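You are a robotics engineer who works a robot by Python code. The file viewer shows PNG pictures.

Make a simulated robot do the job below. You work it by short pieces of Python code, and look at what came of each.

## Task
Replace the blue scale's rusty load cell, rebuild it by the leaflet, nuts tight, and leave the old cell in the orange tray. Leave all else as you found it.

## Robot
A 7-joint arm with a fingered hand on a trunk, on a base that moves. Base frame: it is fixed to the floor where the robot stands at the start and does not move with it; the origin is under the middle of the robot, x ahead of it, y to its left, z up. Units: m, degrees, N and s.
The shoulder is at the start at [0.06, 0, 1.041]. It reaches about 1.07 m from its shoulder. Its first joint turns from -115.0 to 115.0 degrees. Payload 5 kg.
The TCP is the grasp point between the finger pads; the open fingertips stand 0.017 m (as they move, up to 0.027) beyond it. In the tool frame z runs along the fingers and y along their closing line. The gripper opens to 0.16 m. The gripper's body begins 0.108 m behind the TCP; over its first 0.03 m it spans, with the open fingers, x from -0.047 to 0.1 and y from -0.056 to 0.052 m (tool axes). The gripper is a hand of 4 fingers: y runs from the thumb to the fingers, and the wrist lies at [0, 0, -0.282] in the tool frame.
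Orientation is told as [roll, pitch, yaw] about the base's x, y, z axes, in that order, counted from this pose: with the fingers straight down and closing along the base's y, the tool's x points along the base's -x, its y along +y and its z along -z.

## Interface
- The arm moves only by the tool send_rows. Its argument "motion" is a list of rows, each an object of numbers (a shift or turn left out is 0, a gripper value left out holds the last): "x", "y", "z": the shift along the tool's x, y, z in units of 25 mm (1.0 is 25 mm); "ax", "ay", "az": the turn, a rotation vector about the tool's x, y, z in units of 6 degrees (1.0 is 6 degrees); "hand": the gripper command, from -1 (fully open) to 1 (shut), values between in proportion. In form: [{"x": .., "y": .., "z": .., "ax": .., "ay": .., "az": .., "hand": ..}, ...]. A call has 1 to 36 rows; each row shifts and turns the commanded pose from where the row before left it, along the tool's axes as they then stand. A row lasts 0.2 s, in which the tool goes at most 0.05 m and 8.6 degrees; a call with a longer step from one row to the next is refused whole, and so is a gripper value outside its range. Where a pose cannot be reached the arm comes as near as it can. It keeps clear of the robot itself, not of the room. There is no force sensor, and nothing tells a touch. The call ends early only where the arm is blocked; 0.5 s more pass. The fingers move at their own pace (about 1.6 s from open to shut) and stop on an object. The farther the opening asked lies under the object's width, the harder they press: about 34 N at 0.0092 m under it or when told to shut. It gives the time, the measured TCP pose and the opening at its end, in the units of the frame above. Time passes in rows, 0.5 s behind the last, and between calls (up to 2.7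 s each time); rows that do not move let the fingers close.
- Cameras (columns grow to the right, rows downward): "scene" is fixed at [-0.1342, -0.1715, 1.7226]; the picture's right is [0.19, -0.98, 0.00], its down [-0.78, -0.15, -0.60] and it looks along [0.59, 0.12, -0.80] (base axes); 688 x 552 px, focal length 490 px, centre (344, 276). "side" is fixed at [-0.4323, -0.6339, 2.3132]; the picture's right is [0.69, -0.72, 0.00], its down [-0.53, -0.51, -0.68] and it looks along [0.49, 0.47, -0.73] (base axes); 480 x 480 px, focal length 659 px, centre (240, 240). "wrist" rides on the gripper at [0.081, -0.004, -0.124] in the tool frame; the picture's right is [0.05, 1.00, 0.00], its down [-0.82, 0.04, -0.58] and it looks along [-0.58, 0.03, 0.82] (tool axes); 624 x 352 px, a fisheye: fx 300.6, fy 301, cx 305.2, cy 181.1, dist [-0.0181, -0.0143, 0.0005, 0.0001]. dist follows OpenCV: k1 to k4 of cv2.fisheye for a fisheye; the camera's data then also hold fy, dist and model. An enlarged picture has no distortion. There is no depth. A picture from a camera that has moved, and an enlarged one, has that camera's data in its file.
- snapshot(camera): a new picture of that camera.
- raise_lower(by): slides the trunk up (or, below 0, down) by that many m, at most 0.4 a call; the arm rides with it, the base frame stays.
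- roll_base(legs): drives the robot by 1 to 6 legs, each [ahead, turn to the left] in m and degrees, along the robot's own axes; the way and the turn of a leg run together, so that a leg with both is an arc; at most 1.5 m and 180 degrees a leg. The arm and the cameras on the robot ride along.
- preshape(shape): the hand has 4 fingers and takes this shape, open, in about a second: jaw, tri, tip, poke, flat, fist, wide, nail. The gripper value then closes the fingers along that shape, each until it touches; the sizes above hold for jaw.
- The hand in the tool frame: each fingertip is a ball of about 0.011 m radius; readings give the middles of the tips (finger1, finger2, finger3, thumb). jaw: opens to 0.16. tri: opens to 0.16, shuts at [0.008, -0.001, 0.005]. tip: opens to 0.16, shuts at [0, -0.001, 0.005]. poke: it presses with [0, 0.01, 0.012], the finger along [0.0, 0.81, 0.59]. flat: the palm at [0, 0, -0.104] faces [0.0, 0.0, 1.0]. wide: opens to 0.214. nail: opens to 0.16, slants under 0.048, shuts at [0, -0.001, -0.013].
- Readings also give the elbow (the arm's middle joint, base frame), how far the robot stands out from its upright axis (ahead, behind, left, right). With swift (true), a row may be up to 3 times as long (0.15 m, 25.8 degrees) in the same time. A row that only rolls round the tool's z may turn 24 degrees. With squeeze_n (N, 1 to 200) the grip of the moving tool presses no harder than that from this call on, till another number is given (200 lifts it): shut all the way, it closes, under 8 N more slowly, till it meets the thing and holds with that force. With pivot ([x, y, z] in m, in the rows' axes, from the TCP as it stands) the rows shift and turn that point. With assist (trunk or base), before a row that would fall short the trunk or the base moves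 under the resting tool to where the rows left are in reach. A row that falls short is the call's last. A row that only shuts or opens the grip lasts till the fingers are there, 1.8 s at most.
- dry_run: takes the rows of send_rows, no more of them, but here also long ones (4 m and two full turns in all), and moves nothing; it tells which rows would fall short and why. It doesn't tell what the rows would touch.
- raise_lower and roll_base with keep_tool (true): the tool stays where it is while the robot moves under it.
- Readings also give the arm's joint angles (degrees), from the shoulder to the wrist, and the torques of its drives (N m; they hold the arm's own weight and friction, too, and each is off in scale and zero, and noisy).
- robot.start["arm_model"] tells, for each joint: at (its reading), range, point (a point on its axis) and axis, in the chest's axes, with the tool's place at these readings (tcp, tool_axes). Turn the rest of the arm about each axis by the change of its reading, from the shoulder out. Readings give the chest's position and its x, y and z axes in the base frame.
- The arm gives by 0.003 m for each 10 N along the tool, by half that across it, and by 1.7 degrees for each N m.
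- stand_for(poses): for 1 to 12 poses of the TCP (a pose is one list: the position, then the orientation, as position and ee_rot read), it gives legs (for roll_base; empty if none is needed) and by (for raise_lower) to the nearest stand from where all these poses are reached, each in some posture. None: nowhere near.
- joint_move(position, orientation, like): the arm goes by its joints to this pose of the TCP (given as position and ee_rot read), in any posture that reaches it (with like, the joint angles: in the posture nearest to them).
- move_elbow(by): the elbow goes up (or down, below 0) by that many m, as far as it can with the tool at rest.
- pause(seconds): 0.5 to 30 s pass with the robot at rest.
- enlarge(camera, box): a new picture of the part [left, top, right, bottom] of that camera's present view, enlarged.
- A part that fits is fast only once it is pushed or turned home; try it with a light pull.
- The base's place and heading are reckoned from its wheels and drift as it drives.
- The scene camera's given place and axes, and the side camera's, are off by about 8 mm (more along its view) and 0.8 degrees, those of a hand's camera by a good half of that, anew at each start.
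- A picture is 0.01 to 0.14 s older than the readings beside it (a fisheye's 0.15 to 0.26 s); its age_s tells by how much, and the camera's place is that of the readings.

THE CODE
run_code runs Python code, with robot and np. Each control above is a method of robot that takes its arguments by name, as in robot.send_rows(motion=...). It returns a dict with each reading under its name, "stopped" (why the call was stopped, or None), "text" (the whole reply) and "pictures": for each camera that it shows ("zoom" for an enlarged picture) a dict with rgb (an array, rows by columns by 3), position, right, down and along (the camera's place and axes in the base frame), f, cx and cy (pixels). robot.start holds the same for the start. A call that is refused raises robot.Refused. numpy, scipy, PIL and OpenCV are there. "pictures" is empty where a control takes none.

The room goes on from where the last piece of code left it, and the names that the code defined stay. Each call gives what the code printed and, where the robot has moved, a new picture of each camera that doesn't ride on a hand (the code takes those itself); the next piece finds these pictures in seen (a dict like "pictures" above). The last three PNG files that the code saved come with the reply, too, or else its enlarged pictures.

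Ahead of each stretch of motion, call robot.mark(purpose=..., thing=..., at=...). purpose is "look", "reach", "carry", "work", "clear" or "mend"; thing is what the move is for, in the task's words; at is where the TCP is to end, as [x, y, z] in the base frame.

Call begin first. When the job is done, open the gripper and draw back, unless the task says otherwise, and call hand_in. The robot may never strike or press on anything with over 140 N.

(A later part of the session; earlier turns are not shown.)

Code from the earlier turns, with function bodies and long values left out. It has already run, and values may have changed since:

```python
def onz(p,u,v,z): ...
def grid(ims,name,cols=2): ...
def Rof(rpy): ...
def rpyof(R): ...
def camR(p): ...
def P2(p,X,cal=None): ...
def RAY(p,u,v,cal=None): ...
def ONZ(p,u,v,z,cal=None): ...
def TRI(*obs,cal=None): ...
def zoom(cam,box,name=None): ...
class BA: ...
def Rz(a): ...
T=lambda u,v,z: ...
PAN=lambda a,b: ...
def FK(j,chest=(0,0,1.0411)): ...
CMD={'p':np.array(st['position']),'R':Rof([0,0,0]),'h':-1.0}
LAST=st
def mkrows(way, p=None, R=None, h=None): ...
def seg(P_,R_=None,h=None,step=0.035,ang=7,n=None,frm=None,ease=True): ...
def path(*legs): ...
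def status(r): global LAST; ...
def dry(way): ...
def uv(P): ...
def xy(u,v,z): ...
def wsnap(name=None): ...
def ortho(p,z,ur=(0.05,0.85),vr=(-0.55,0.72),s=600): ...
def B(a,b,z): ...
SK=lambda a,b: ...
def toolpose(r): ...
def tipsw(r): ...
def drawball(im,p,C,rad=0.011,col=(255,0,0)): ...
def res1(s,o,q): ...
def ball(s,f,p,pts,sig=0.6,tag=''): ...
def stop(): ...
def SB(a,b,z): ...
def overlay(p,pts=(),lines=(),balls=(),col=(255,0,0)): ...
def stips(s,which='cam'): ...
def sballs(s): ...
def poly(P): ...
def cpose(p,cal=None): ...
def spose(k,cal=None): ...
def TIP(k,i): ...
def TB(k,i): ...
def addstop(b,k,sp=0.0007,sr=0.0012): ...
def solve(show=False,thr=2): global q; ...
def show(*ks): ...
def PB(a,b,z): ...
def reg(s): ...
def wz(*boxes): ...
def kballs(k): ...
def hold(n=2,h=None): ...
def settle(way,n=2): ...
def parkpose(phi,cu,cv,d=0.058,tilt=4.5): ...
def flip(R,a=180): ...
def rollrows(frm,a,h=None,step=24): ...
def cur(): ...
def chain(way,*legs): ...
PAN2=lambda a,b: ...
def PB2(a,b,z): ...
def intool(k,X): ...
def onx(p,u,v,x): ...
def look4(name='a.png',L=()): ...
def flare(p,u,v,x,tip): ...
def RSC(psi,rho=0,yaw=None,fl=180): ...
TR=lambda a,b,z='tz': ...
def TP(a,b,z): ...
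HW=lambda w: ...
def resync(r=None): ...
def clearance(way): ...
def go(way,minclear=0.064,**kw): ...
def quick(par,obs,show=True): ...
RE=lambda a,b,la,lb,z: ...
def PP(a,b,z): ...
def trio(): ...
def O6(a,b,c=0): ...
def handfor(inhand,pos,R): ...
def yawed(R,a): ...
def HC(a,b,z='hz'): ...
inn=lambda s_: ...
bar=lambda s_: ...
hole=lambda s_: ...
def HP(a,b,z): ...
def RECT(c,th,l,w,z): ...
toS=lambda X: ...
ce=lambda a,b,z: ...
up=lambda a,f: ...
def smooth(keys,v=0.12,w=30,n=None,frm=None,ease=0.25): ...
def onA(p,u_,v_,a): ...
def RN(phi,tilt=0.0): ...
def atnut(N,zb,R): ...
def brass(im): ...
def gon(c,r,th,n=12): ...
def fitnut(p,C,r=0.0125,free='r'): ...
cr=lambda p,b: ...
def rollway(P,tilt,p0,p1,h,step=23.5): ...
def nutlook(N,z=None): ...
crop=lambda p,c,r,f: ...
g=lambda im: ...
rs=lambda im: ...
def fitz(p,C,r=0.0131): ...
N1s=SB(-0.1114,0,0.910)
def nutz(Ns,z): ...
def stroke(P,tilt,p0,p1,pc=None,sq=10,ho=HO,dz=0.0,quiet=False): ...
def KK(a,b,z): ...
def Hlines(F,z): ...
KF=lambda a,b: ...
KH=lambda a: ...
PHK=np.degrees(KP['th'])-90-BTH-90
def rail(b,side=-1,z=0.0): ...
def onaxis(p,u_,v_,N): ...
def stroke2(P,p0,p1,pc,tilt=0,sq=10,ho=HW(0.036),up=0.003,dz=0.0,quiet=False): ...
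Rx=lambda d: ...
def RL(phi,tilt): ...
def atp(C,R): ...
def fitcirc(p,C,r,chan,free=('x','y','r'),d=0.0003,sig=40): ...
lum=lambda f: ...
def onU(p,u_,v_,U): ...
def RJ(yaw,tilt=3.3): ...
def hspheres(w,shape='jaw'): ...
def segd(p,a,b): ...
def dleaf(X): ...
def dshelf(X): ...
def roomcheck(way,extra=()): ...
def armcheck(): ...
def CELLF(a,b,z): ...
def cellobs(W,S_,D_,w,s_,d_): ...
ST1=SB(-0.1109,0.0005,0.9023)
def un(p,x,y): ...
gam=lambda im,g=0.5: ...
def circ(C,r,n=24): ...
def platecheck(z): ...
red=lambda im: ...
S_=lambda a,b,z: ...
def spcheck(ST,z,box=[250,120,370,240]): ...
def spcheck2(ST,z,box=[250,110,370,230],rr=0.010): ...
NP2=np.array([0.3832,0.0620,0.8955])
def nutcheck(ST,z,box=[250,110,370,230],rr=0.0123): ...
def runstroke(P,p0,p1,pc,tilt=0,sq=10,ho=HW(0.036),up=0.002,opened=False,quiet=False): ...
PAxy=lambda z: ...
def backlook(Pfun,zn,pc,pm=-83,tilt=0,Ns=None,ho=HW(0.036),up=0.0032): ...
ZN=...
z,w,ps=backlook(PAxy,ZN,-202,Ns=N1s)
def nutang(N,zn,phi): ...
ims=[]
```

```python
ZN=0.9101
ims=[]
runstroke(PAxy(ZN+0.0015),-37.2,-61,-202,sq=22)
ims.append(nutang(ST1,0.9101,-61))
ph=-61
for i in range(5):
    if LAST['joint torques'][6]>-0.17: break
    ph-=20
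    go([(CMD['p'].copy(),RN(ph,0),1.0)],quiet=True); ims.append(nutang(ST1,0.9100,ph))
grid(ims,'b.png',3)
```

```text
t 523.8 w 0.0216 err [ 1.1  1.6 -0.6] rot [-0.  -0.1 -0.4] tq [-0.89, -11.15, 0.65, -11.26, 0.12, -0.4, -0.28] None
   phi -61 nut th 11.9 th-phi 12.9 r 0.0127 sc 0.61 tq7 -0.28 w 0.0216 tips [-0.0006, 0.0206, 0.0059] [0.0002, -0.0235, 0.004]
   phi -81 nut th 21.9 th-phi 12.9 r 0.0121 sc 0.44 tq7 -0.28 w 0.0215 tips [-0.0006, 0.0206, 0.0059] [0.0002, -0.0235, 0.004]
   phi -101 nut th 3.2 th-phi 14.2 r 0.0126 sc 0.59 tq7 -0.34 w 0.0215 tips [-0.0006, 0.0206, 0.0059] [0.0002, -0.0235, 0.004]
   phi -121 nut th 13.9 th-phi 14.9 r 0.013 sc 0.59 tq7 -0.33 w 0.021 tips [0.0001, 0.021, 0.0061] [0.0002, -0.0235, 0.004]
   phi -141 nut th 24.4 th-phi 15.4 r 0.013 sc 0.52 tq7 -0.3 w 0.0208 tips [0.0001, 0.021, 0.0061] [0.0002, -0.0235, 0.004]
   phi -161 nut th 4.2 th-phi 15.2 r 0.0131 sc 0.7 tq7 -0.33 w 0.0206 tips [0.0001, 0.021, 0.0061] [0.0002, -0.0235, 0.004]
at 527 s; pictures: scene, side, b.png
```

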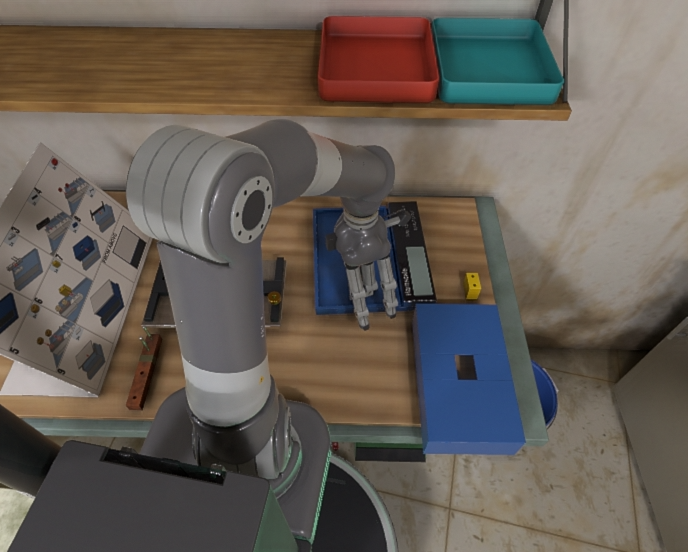

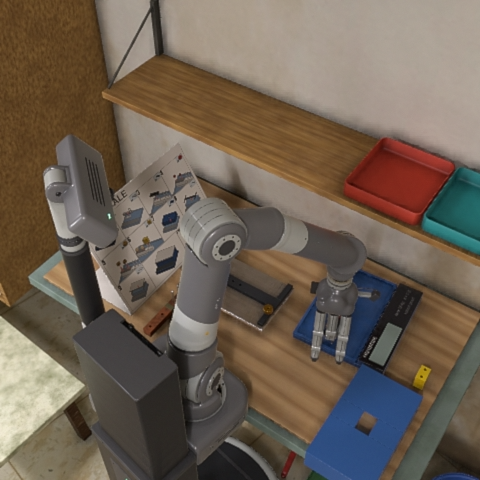

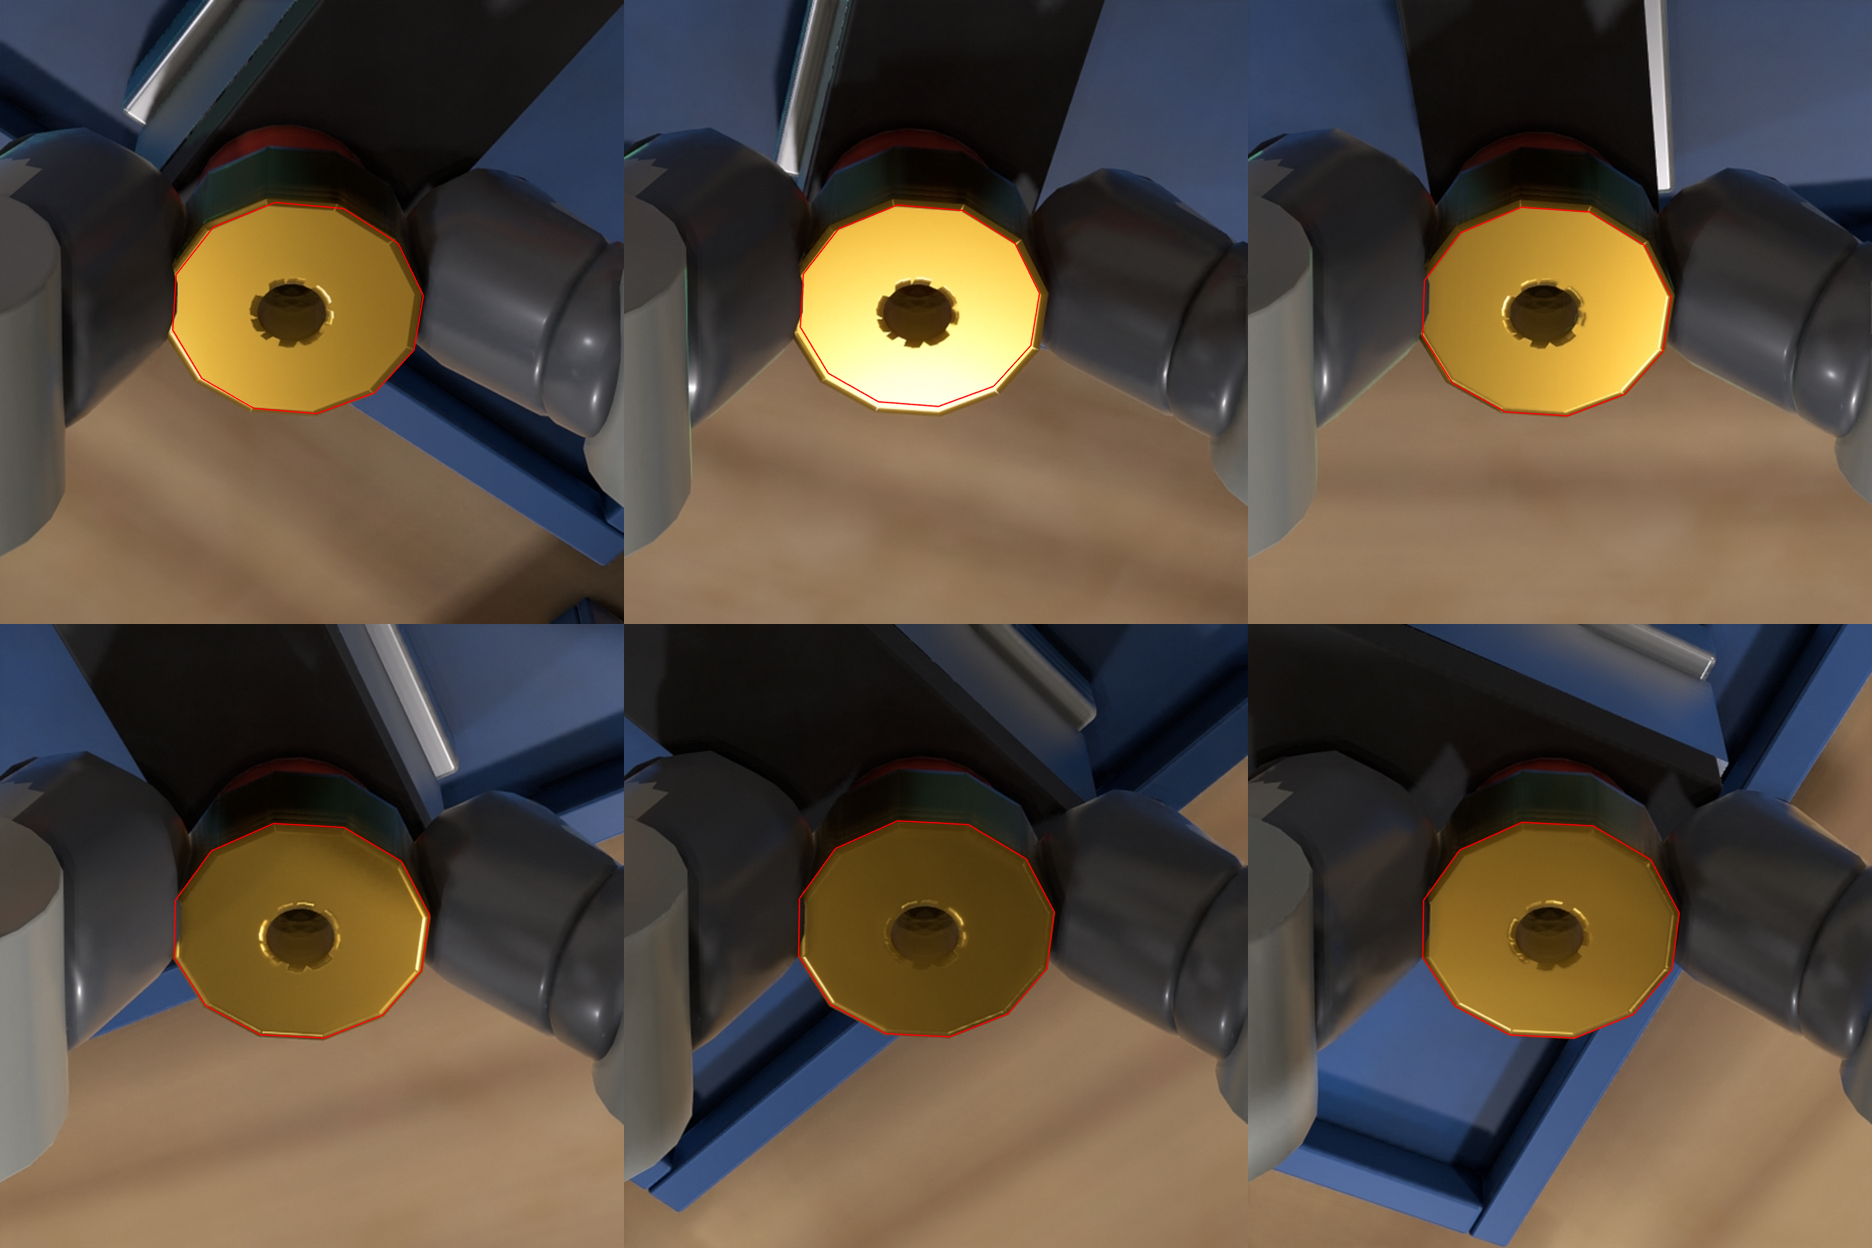

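```python
ims=[]
for i in range(2):
    if LAST['joint torques'][6]>-0.17: break
    ph-=20
    go([(CMD['p'].copy(),RN(ph,0),1.0)]); ims.append(nutang(ST1,0.9098,ph))
grid(ims,'b.png',3)
```

```text
t 527.7 pos [0.4477, -0.1006, 0.9108] rot [0.3, 0.0, 102.7] err mm [-0.3  0.4 -0.5] deg [-0.1  0.3 -0.2] w 0.0203 stopped None
   j [-14.4, 6.9, -30.3, 125.1, -11.0, 57.6, 133.5] tq [-1.98, -10.51, 1.36, -10.5, 0.42, 0.2, -0.29] elbow [0.1429, 0.0021, 1.4203] chest 1.0402
   phi -181 nut th 14.6 th-phi 15.6 r 0.0131 sc 0.71 tq7 -0.29 w 0.0203 tips [0.0001, 0.021, 0.0061] [0.0, -0.0228, 0.004]
t 528.3 pos [0.4474, -0.1007, 0.9107] rot [0.3, 0.1, 82.5] err mm [-0.6  0.3 -0.6] deg [-0.1  0.3 -0.4] w 0.0203 stopped None
   j [-16.0, 7.0, -32.0, 125.1, -10.8, 57.7, 153.3] tq [-1.6, -11.05, 1.07, -10.1, 0.51, 0.11, -0.25] elbow [0.1423, 0.0, 1.4191] chest 1.0403
   phi -201 nut th 24.8 th-phi 15.8 r 0.0131 sc 0.78 tq7 -0.25 w 0.0203 tips [0.0001, 0.021, 0.0061] [0.0, -0.0228, 0.004]
at 528 s; pictures: scene, side, b.png
```

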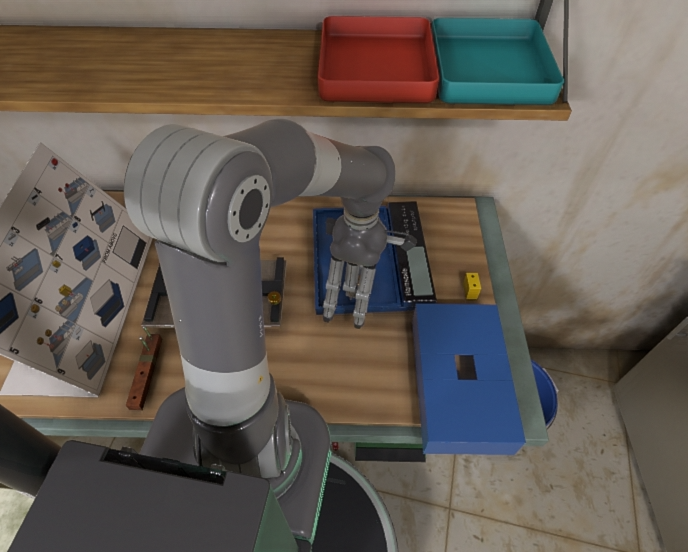

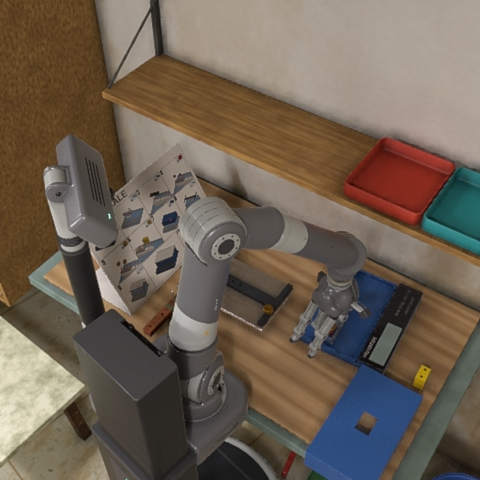

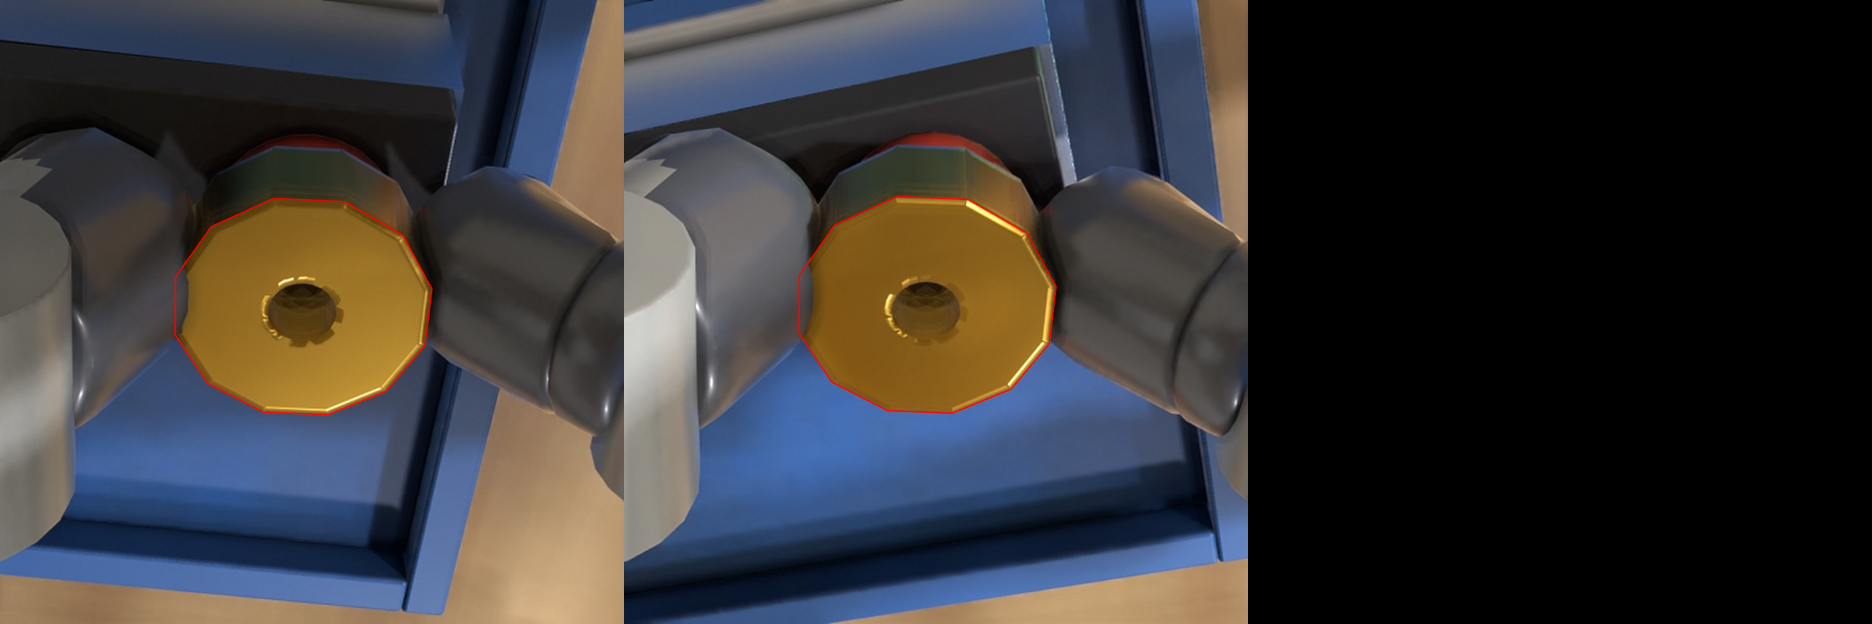

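```python
ZN=0.9097
z,w,ps=backlook(PAxy,ZN,-201,pm=-82,Ns=N1s)
ps2=[zoom('side',[320,308,345,333]),zoom('scene',[345,268,371,294])]
grid([overlay(p) for p in [w]+ps2],'b.png',3)
```

```text
stop 166 read-cmd [-0.8  2.   0. ] [-0.11  0.28  0.28] cam-cmd [ 0.7  1.6 -0.2] [-0.06  0.1   0.44] tips [[0.0299, 0.124, -0.0156], [0.0005, 0.0291, 0.0067], [-0.0301, 0.1243, -0.0135], [0.0005, -0.0305, 0.0037]]
   z side/scene [array([9.09600e-01, 2.56427e+01, 5.00000e-04, 4.62800e-01]), array([9.1000e-01, 2.5651e+01, 3.0000e-04, 4.8070e-01])]
at 531 s; pictures: scene, side
```

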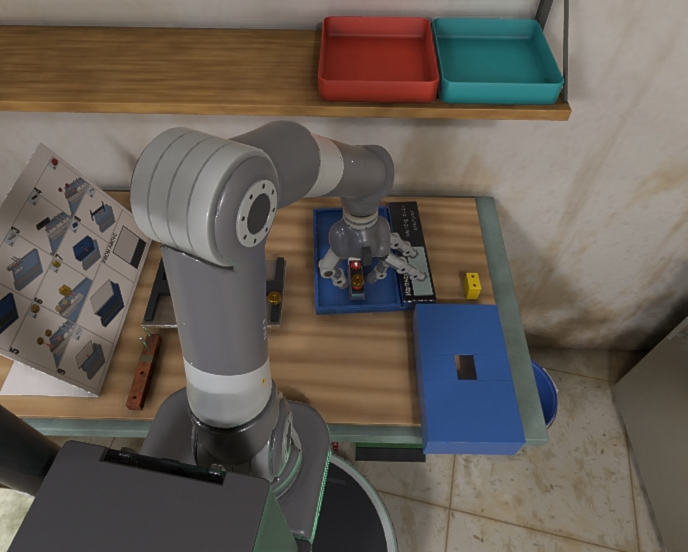

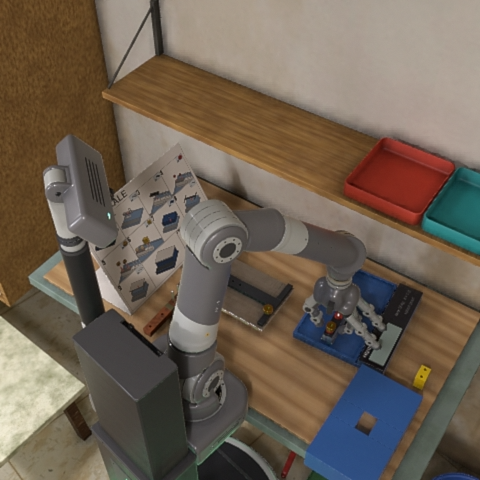

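```python
ims=[]
runstroke(PAxy(ZN+0.0018),-49.5,-69.5,-82,sq=22,opened=True)
ph=-69.5
ims.append(nutang(ST1,0.9096,ph))
for i in range(5):
    if LAST['joint torques'][6]>-0.17: break
    ph-=22
    go([(CMD['p'].copy(),RN(ph,0),1.0)],quiet=True); ims.append(nutang(ST1,0.9095,ph))
status(LAST)
grid(ims,'b.png',3)
```

```text
t 534.3 w 0.0194 err [-0.3  0.6 -0.6] rot [-0.1  0.2  0.1] tq [-0.38, -12.42, 0.47, -10.87, -0.08, -0.03, -0.31] None
   phi -69.5 nut th 4.2 th-phi 13.7 r 0.0124 sc 0.45 tq7 -0.31 w 0.0194 tips [0.0, 0.0183, 0.0056] [0.0002, -0.0227, 0.0045]
   phi -91.5 nut th 14.3 th-phi 15.8 r 0.0127 sc 0.64 tq7 -0.29 w 0.0194 tips [0.0002, 0.0187, 0.0068] [0.0002, -0.0227, 0.0045]
   phi -113.5 nut th 22.5 th-phi 16.0 r 0.0131 sc 0.52 tq7 -0.14 w 0.0194 tips [0.0002, 0.0187, 0.0068] [-0.0002, -0.0216, 0.0047]
t 535.7 pos [0.4475, -0.1005, 0.9106] rot [0.3, -0.3, 170.1] err mm [-0.5  0.5 -0.6] deg [-0.2  0.3 -0.3] w 0.0194 stopped None
   j [-8.0, 6.6, -23.3, 125.0, -12.4, 57.6, 67.4] tq [-1.82, -12.83, 1.25, -11.66, 0.5, -0.06, -0.14] elbow [0.142, -0.0044, 1.4216] chest 1.039
at 536 s; pictures: scene, side, b.png
```

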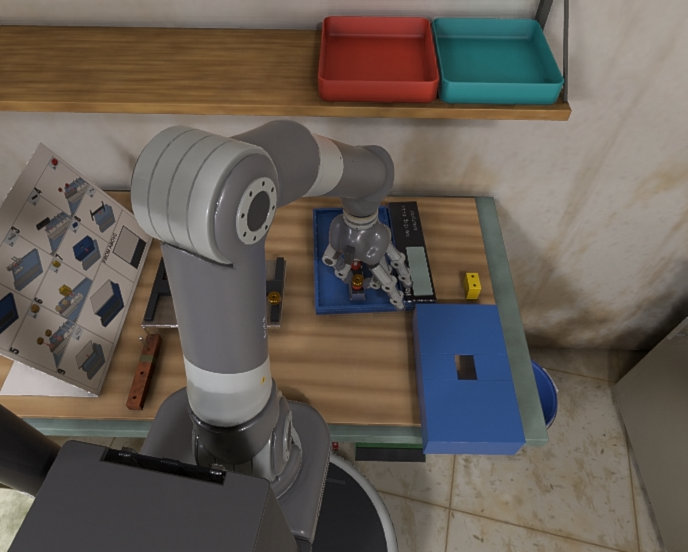

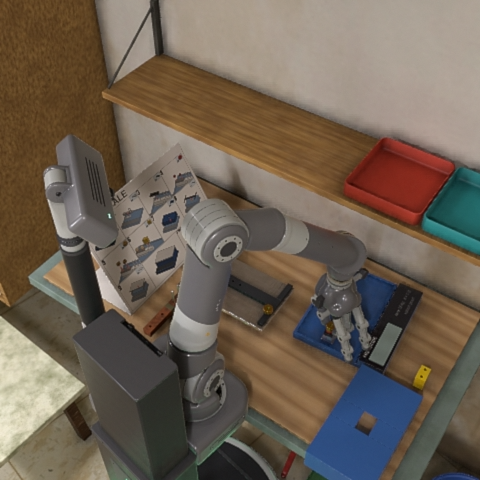

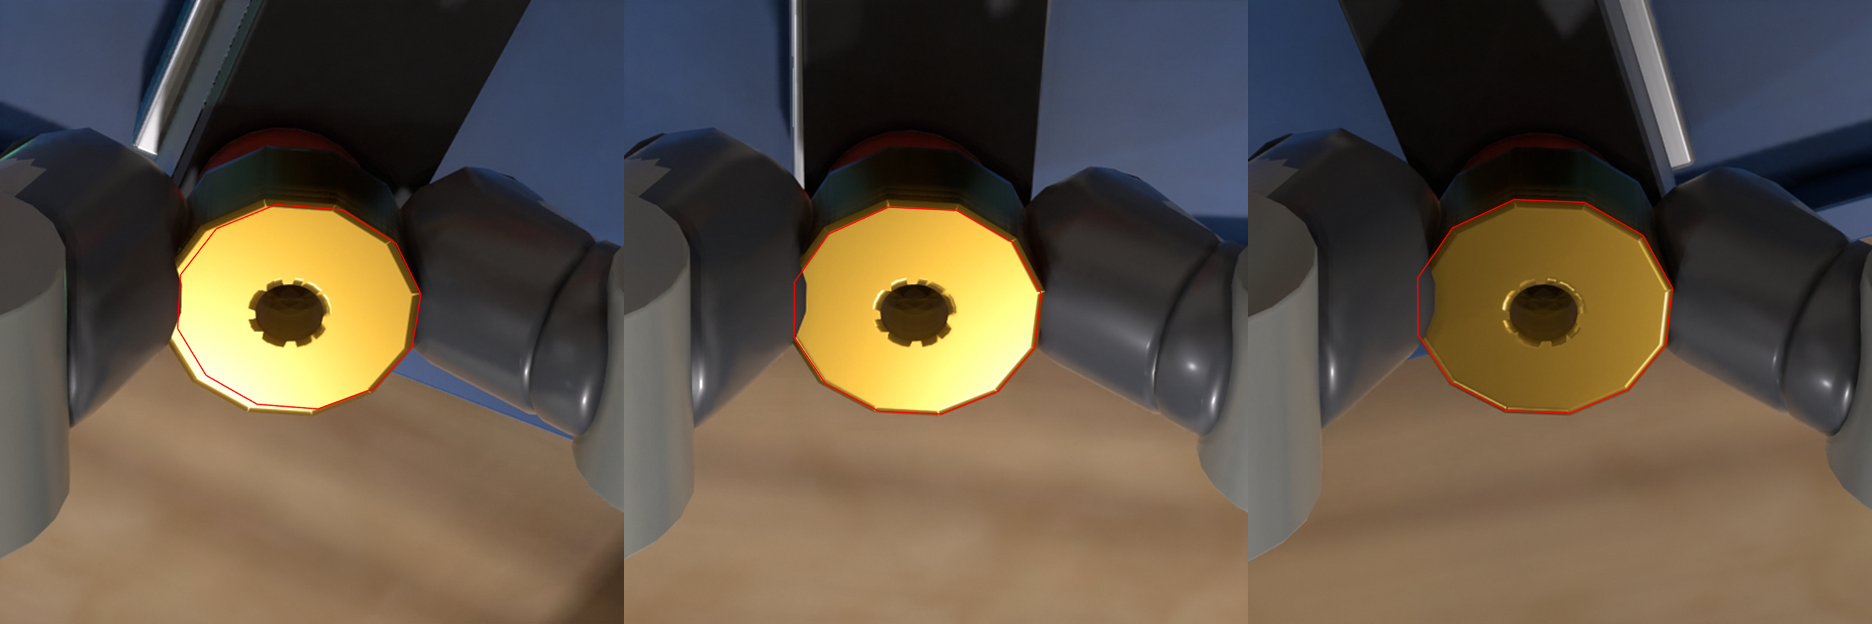

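```python
ims=[]
for i in range(2):
    ph-=8
    go([(CMD['p'].copy(),RN(ph,0),1.0)]); ims.append(nutang(ST1,0.9095,ph))
    if LAST['joint torques'][6]>0.1: break
grid(ims,'b.png',3)
```

```text
t 536.2 pos [0.4474, -0.1002, 0.9107] rot [0.4, -0.1, 162.0] err mm [-0.6  0.8 -0.5] deg [-0.4  0.2 -0.4] w 0.0191 stopped None
   j [-13.8, 6.7, -29.4, 125.3, -11.4, 57.3, 74.7] tq [-1.37, -11.92, 1.19, -10.9, 0.43, 0.5, -0.13] elbow [0.1408, -0.0025, 1.4216] chest 1.0392
   phi -121.5 nut th 14.2 th-phi 15.7 r 0.0131 sc 0.53 tq7 -0.13 w 0.0191 tips [-0.0005, 0.0202, 0.0059] [-0.0002, -0.0216, 0.0047]
t 536.8 pos [0.4474, -0.1005, 0.9107] rot [0.5, -0.1, 154.4] err mm [-0.6  0.5 -0.5] deg [-0.4  0.3 -0. ] w 0.0191 stopped None
   j [-14.3, 6.9, -29.9, 125.2, -11.4, 57.4, 82.3] tq [-0.39, -11.89, 0.04, -11.43, 0.03, 0.28, -0.11] elbow [0.1406, -0.0016, 1.421] chest 1.0393
   phi -129.5 nut th 8.0 th-phi 17.5 r 0.013 sc 0.52 tq7 -0.11 w 0.0191 tips [-0.0005, 0.0202, 0.0059] [-0.0002, -0.0216, 0.0047]
at 537 s; pictures: scene, side, b.png
```

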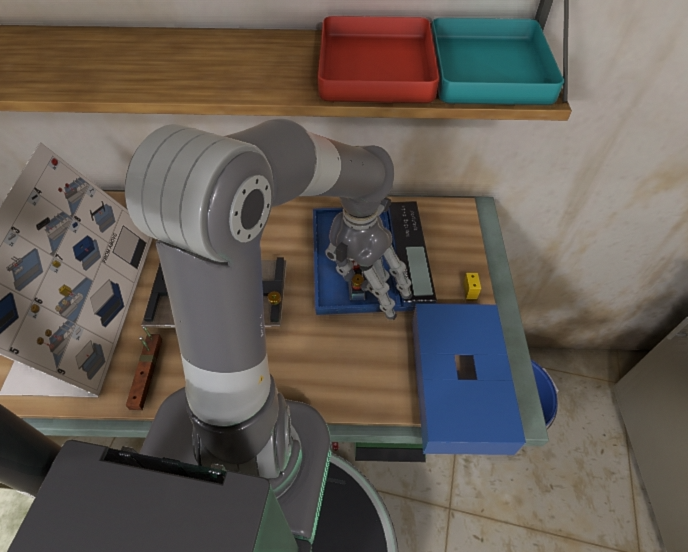

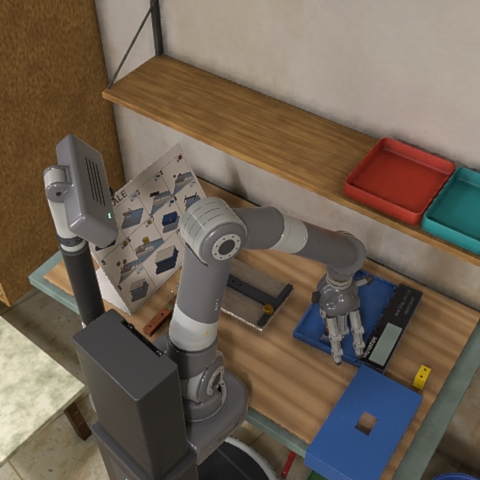

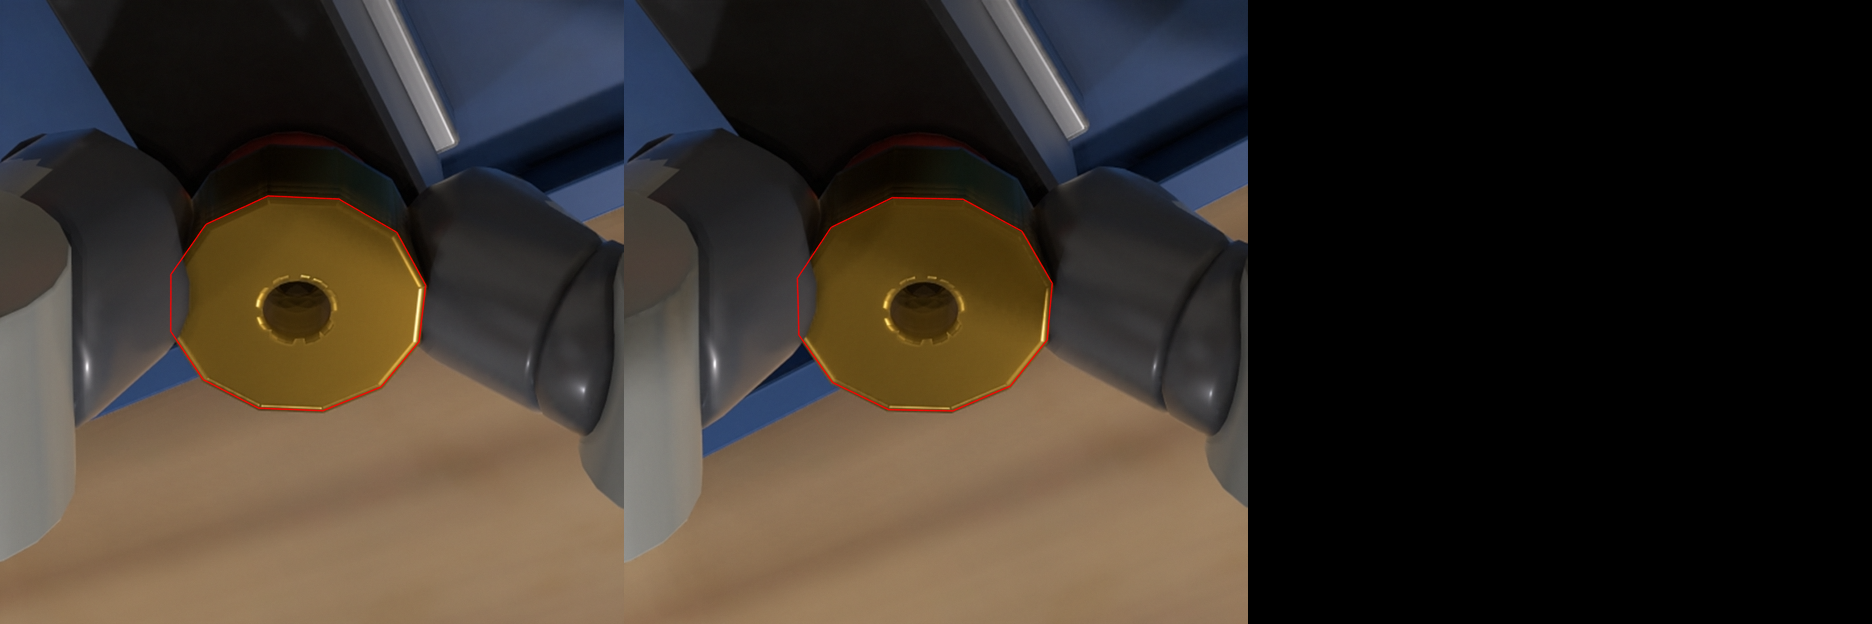

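```python
ims=[]
import re
for i in range(6):
    ph-=12
    go([(CMD['p'].copy(),RN(ph,0),1.0)],quiet=True); ims.append(nutang(ST1,0.9094,ph))
    f=fitnut(ims and wz([250,110,370,230])[0],np.r_[ST1[:2],0.9094],0.0125,'r')
    if LAST['joint torques'][6]>0.02 or abs((f['th']-ph)%30-17)>5: break
status(LAST)
grid(ims,'b.png',3)
```

```text
phi -141.5 nut th 26.8 th-phi 18.3 r 0.0131 sc 0.49 tq7 -0.07 w 0.0191 tips [-0.0005, 0.0202, 0.0059] [-0.0002, -0.0216, 0.0047]
   phi -153.5 nut th 21.2 th-phi 24.7 r 0.0131 sc 0.63 tq7 -0.11 w 0.0191 tips [-0.0005, 0.0202, 0.0059] [-0.0002, -0.0216, 0.0047]
t 538.0 pos [0.4497, -0.101, 0.9117] rot [0.4, 0.2, 130.4] err mm [ 1.7 -0.   0.5] deg [-0.4  0.2 -0. ] w 0.0191 stopped None
   j [-15.9, 7.0, -31.7, 125.1, -11.0, 57.3, 105.8] tq [-2.65, -11.84, 1.79, -9.57, 0.99, 1.45, -0.11] elbow [0.1428, 0.0015, 1.4207] chest 1.0393
at 538 s; pictures: scene, side, b.png
```

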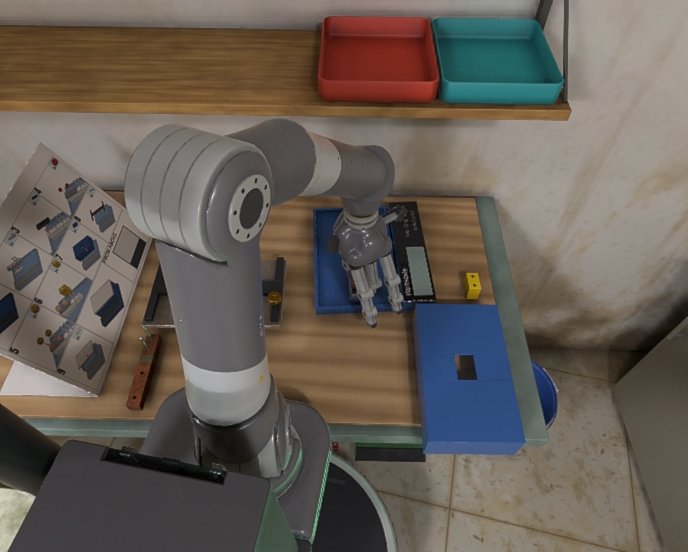

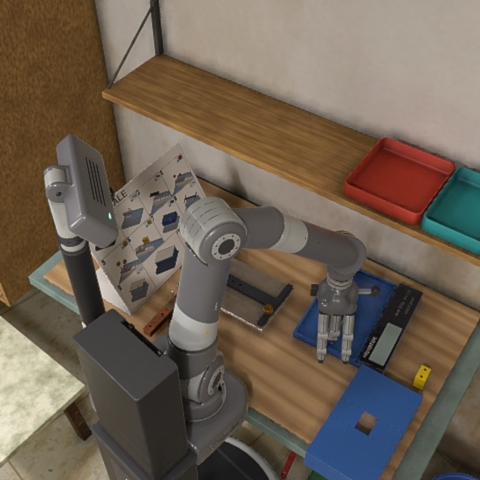

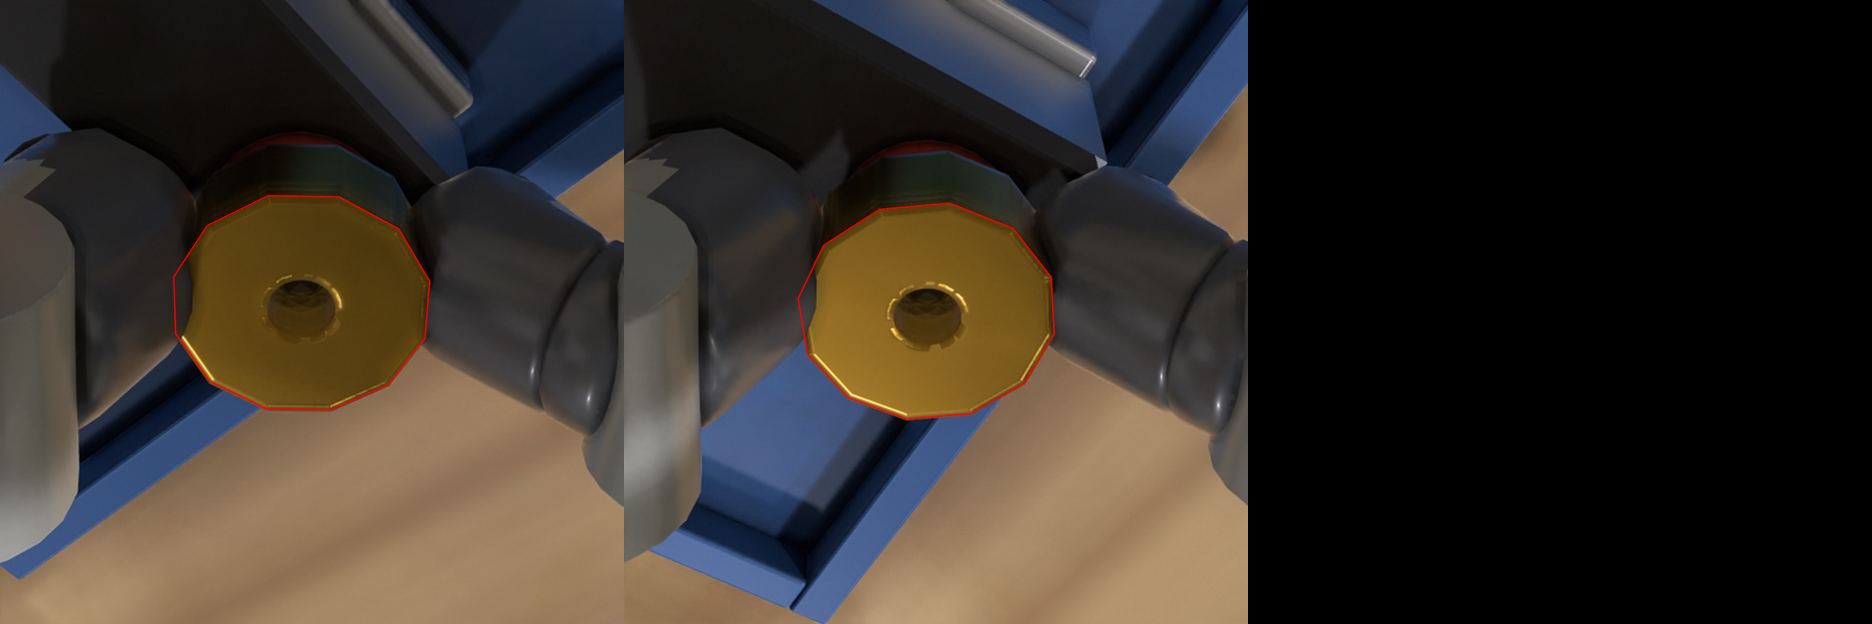

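```python
ZN=0.9094
ims=[]
runstroke(PAxy(ZN+0.0012),-112,-118,-153.5,sq=32,up=0.001)
ph=-118
ims.append(nutang(ST1,0.9094,ph))
for i in range(2):
    ph-=8
    go([(CMD['p'].copy(),RN(ph,0),1.0)]); ims.append(nutang(ST1,0.9094,ph))
    if abs(LAST['joint torques'][0])>5 or abs(LAST['joint torques'][5])>3: break
grid(ims,'b.png',3)
```

```text
t 542.1 w 0.0209 err [ 1.8 -0.9  0.5] rot [ 0.   0.  -0.1] tq [-0.17, -10.51, 0.1, -7.77, -0.15, 1.55, -0.29] None
   phi -118 nut th 22.6 th-phi 20.6 r 0.0131 sc 0.52 tq7 -0.29 w 0.0209 tips [-0.0001, 0.0194, 0.0056] [0.0, -0.0222, 0.0033]
t 542.7 pos [0.4495, -0.1022, 0.9109] rot [0.4, 0.3, 158.2] err mm [ 1.5 -1.2  0.6] deg [-0.5 -0.1  0.3] w 0.0209 stopped None
   j [-13.1, 6.6, -28.8, 125.3, -11.3, 56.7, 78.6] tq [-2.0, -11.24, 0.78, -7.02, 0.34, 1.89, -0.21] elbow [0.1391, 0.0006, 1.4224] chest 1.0401
   phi -126 nut th 18.6 th-phi 24.6 r 0.0131 sc 0.52 tq7 -0.21 w 0.0209 tips [-0.0001, 0.0194, 0.0056] [-0.0005, -0.0205, 0.0033]
t 543.2 pos [0.4479, -0.1003, 0.9096] rot [0.5, 0.1, 150.1] err mm [-0.1  0.7 -0.7] deg [-0.5  0.2  0.2] w 0.0208 stopped None
   j [-13.8, 6.8, -29.3, 125.3, -11.4, 57.1, 86.7] tq [-1.76, -10.84, 0.85, -9.7, 0.47, 0.83, -0.27] elbow [0.1419, -0.0005, 1.421] chest 1.0405
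   phi -134 nut th 17.9 th-phi 1.9 r 0.0131 sc 0.49 tq7 -0.27 w 0.0208 tips [-0.0001, 0.0194, 0.0056] [-0.0005, -0.0205, 0.0033]
at 543 s; pictures: scene, side, b.png
```

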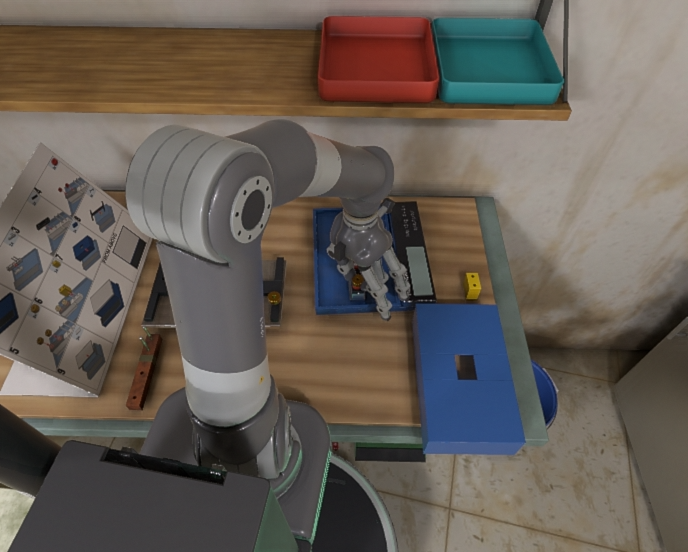

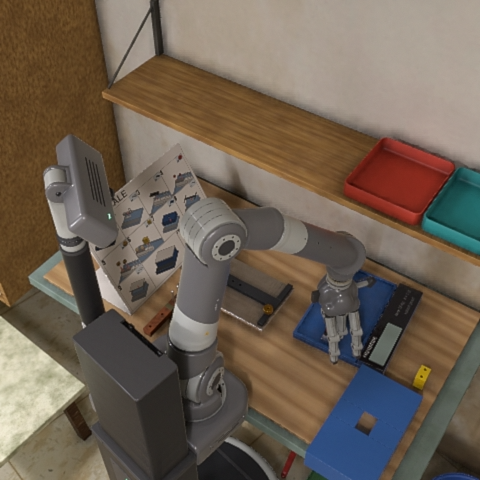

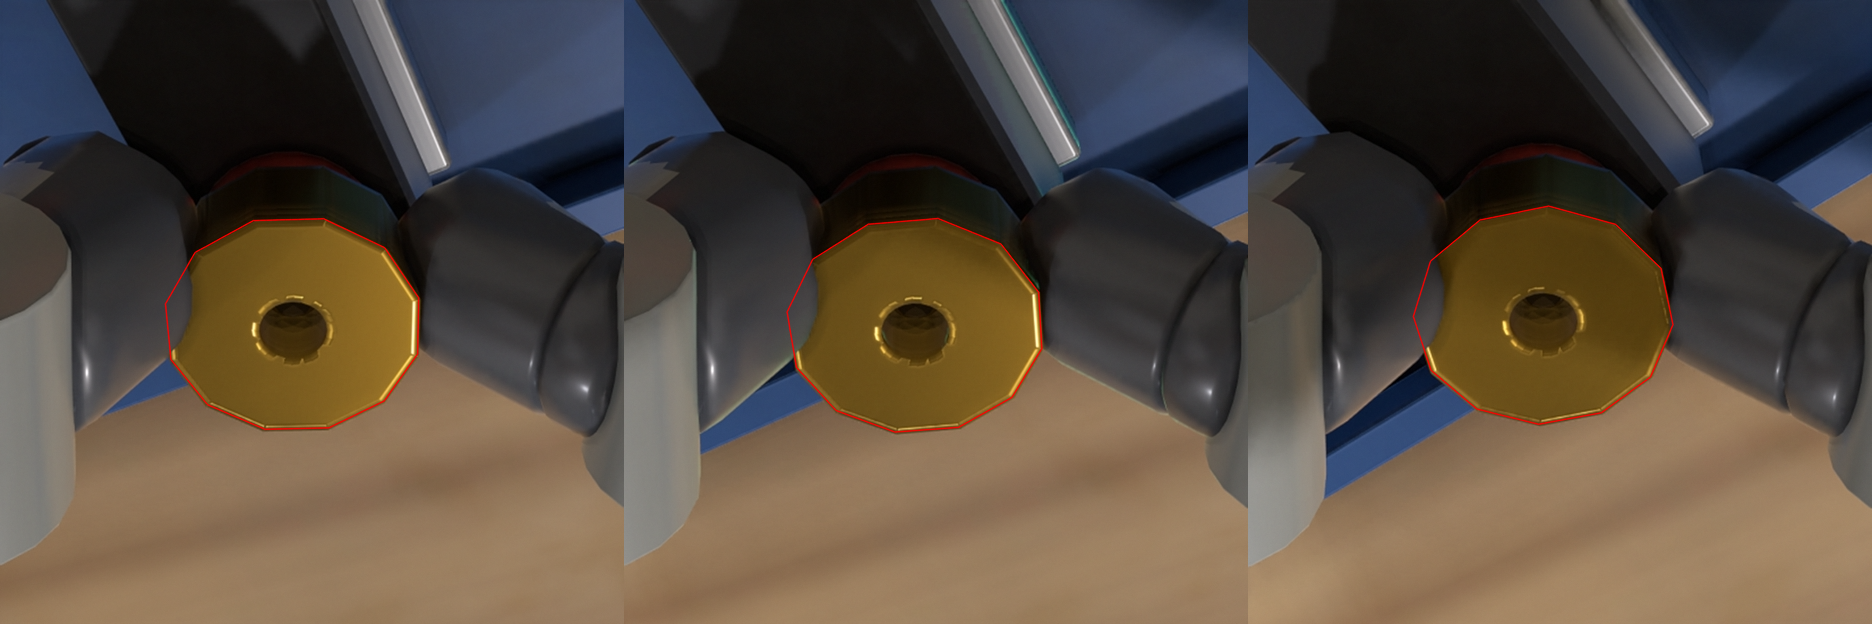

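```python
P0=CMD['p'].copy(); h42=HW(0.042)
robot.mark(purpose='clear',thing='brass thumb nut',at=[float(x) for x in P0+[0,0,0.026]])
r=go([(P0,CMD['R'].copy(),h42),(P0+[0,0,0.004],CMD['R'].copy(),h42)],squeeze_n=10,quiet=True)
Rk2=RN(PHK,2.2)
Pk=atp(np.r_[NP2[:2],0.8922],Rk2)+Rk2[:,1]*(-0.0005)
robot.mark(purpose='reach',thing='brass thumb nut',at=[float(x) for x in Pk])
P0=CMD['p'].copy()
keys=[(P0+[0,0,0.020],RN(-128,0),h42),(P0+[-0.008,0.022,0.026],RN(-115,0.5),h42),(Pk+[0.008,-0.022,0.030],RN(PHK-2,2.2),h42),(Pk+[0,-0.0015,0.007],Rk2,h42)]
way=settle(smooth(keys,v=0.11,w=36),1)
print(len(way),clearance(way))
for P_,R_,h_ in way: print(toS(P_),toS(P_+R_@np.array([0,0.032,0.006])),toS(P_+R_@np.array([0.03,0.124,-0.015])))
```

```text
15 0.10131465171821183
[-1.109e-01 -7.000e-04  9.182e-01] [-0.1328 -0.0241  0.9122] [-0.1737 -0.1117  0.9332]
[-1.109e-01 -7.000e-04  9.289e-01] [-0.1316 -0.0251  0.9229] [-0.1684 -0.1146  0.9439]
[-1.110e-01  5.000e-04  9.362e-01] [-0.1297 -0.0255  0.9301] [-0.159  -0.1177  0.9511]
[-0.1123  0.013   0.9397] [-0.1278 -0.0149  0.9336] [-0.1464 -0.1099  0.9545]
[-0.1142  0.029   0.9402] [-1.270e-01 -3.000e-04  9.341e-01] [-0.1367 -0.0966  0.9552]
[-0.1168  0.0478  0.9396] [-0.128   0.0178  0.9335] [-0.1325 -0.0788  0.9547]
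[-0.1201  0.0695  0.9384] [-0.1296  0.0389  0.9323] [-0.1288 -0.0578  0.9535]
[-0.1238  0.0926  0.9364] [-0.1315  0.0615  0.9303] [-0.1255 -0.035   0.9518]
[-0.1273  0.1153  0.9337] [-0.1333  0.0839  0.9276] [-0.1221 -0.0121  0.9493]
[-0.1305  0.1362  0.9302] [-0.1347  0.1045  0.9242] [-0.1183  0.0093  0.9461]
[-0.1329  0.1531  0.9255] [-0.1356  0.1212  0.9195] [-0.115   0.0269  0.9416]
[-0.1343  0.1635  0.9148] [-0.1364  0.1316  0.9089] [-0.1143  0.0376  0.931 ]
[-0.135   0.1693  0.9068] [-0.1369  0.1373  0.9008] [-0.1138  0.0436  0.923 ]
[-0.1352  0.1711  0.9042] [-0.137   0.1392  0.8982] [-0.1136  0.0456  0.9204]
[-0.1352  0.1711  0.9042] [-0.137   0.1392  0.8982] [-0.1136  0.0456  0.9204]
at 545 s; pictures: scene, side
```

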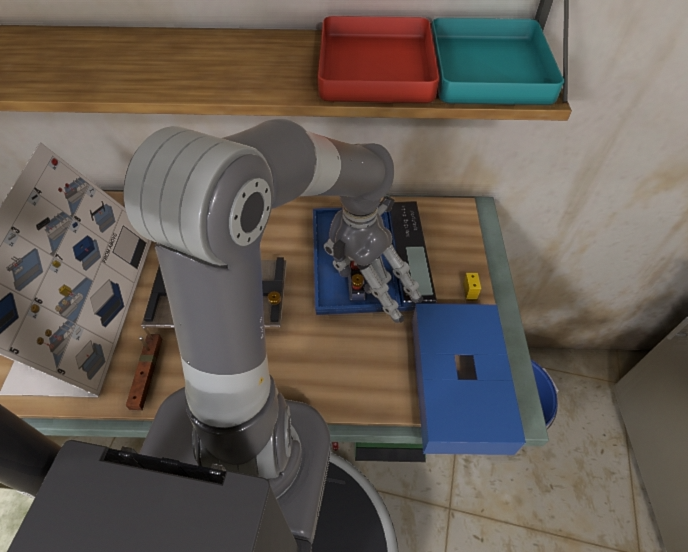

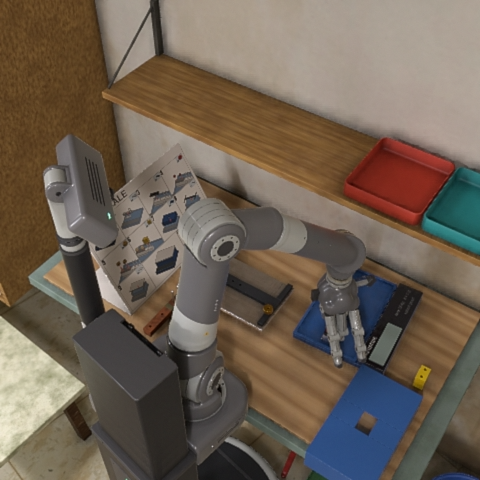

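```python
PH2=PHK+15
Rk2=RN(PH2,2.2)
Pk=atp(np.r_[NP2[:2],0.8922],Rk2)+Rk2[:,1]*(-0.0005)
keys=[(P0+[0,0,0.020],RN(-128,0),h42),(P0+[-0.008,0.022,0.026],RN(-115,0.5),h42),(Pk+[0.008,-0.022,0.032],RN(PH2-6,2.2),h42),(Pk+[0,-0.0015,0.007],Rk2,h42)]
way=settle(smooth(keys,v=0.11,w=36),1)
print(len(way),clearance(way),min((P_+R_@np.array([x,0.124,-0.015]))[2] for P_,R_,h_ in way[:-3] for x in (-0.03,0.03)),toS(way[-1][0]+Rk2@np.array([0.03,0.1,0.004])),toS(way[-1][0]+Rk2@np.array([-0.03,0.1,0.004])))
r=go(way)
s=stop();k=reg(s)
w180=wz([230,100,390,260])
grid([overlay(w180[0],lines=circ(NP2,0.0125))],'a.png')
```

```text
15 0.10132959316899834 0.930473841497302 [-0.0858  0.0791  0.9024] [-0.1445  0.0672  0.9002]
t 548.3 pos [0.3843, 0.0605, 0.9051] rot [0.9, 2.1, -155.0] err mm [1.1 0.5 0.9] deg [-0.3 -0.1 -0.4] w 0.042 stopped None
   j [-25.9, -4.8, -14.4, 138.5, -15.7, 51.3, 64.5] tq [-0.08, -7.22, 0.79, -9.76, -0.17, -0.01, -0.36] elbow [0.0707, -0.0081, 1.4296] chest 1.0404
stop 177 read-cmd [1.1 0.5 0.9] [-0.27 -0.11 -0.37] cam-cmd [ 1.1  2.5 -0.2] [-0.31 -0.03 -0.13] tips [[0.0299, 0.1236, -0.0156], [-0.0001, 0.0319, 0.0061], [-0.0303, 0.1231, -0.0129], [0.0002, -0.0341, 0.004]]
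at 548 s; pictures: scene, side, a.png
```

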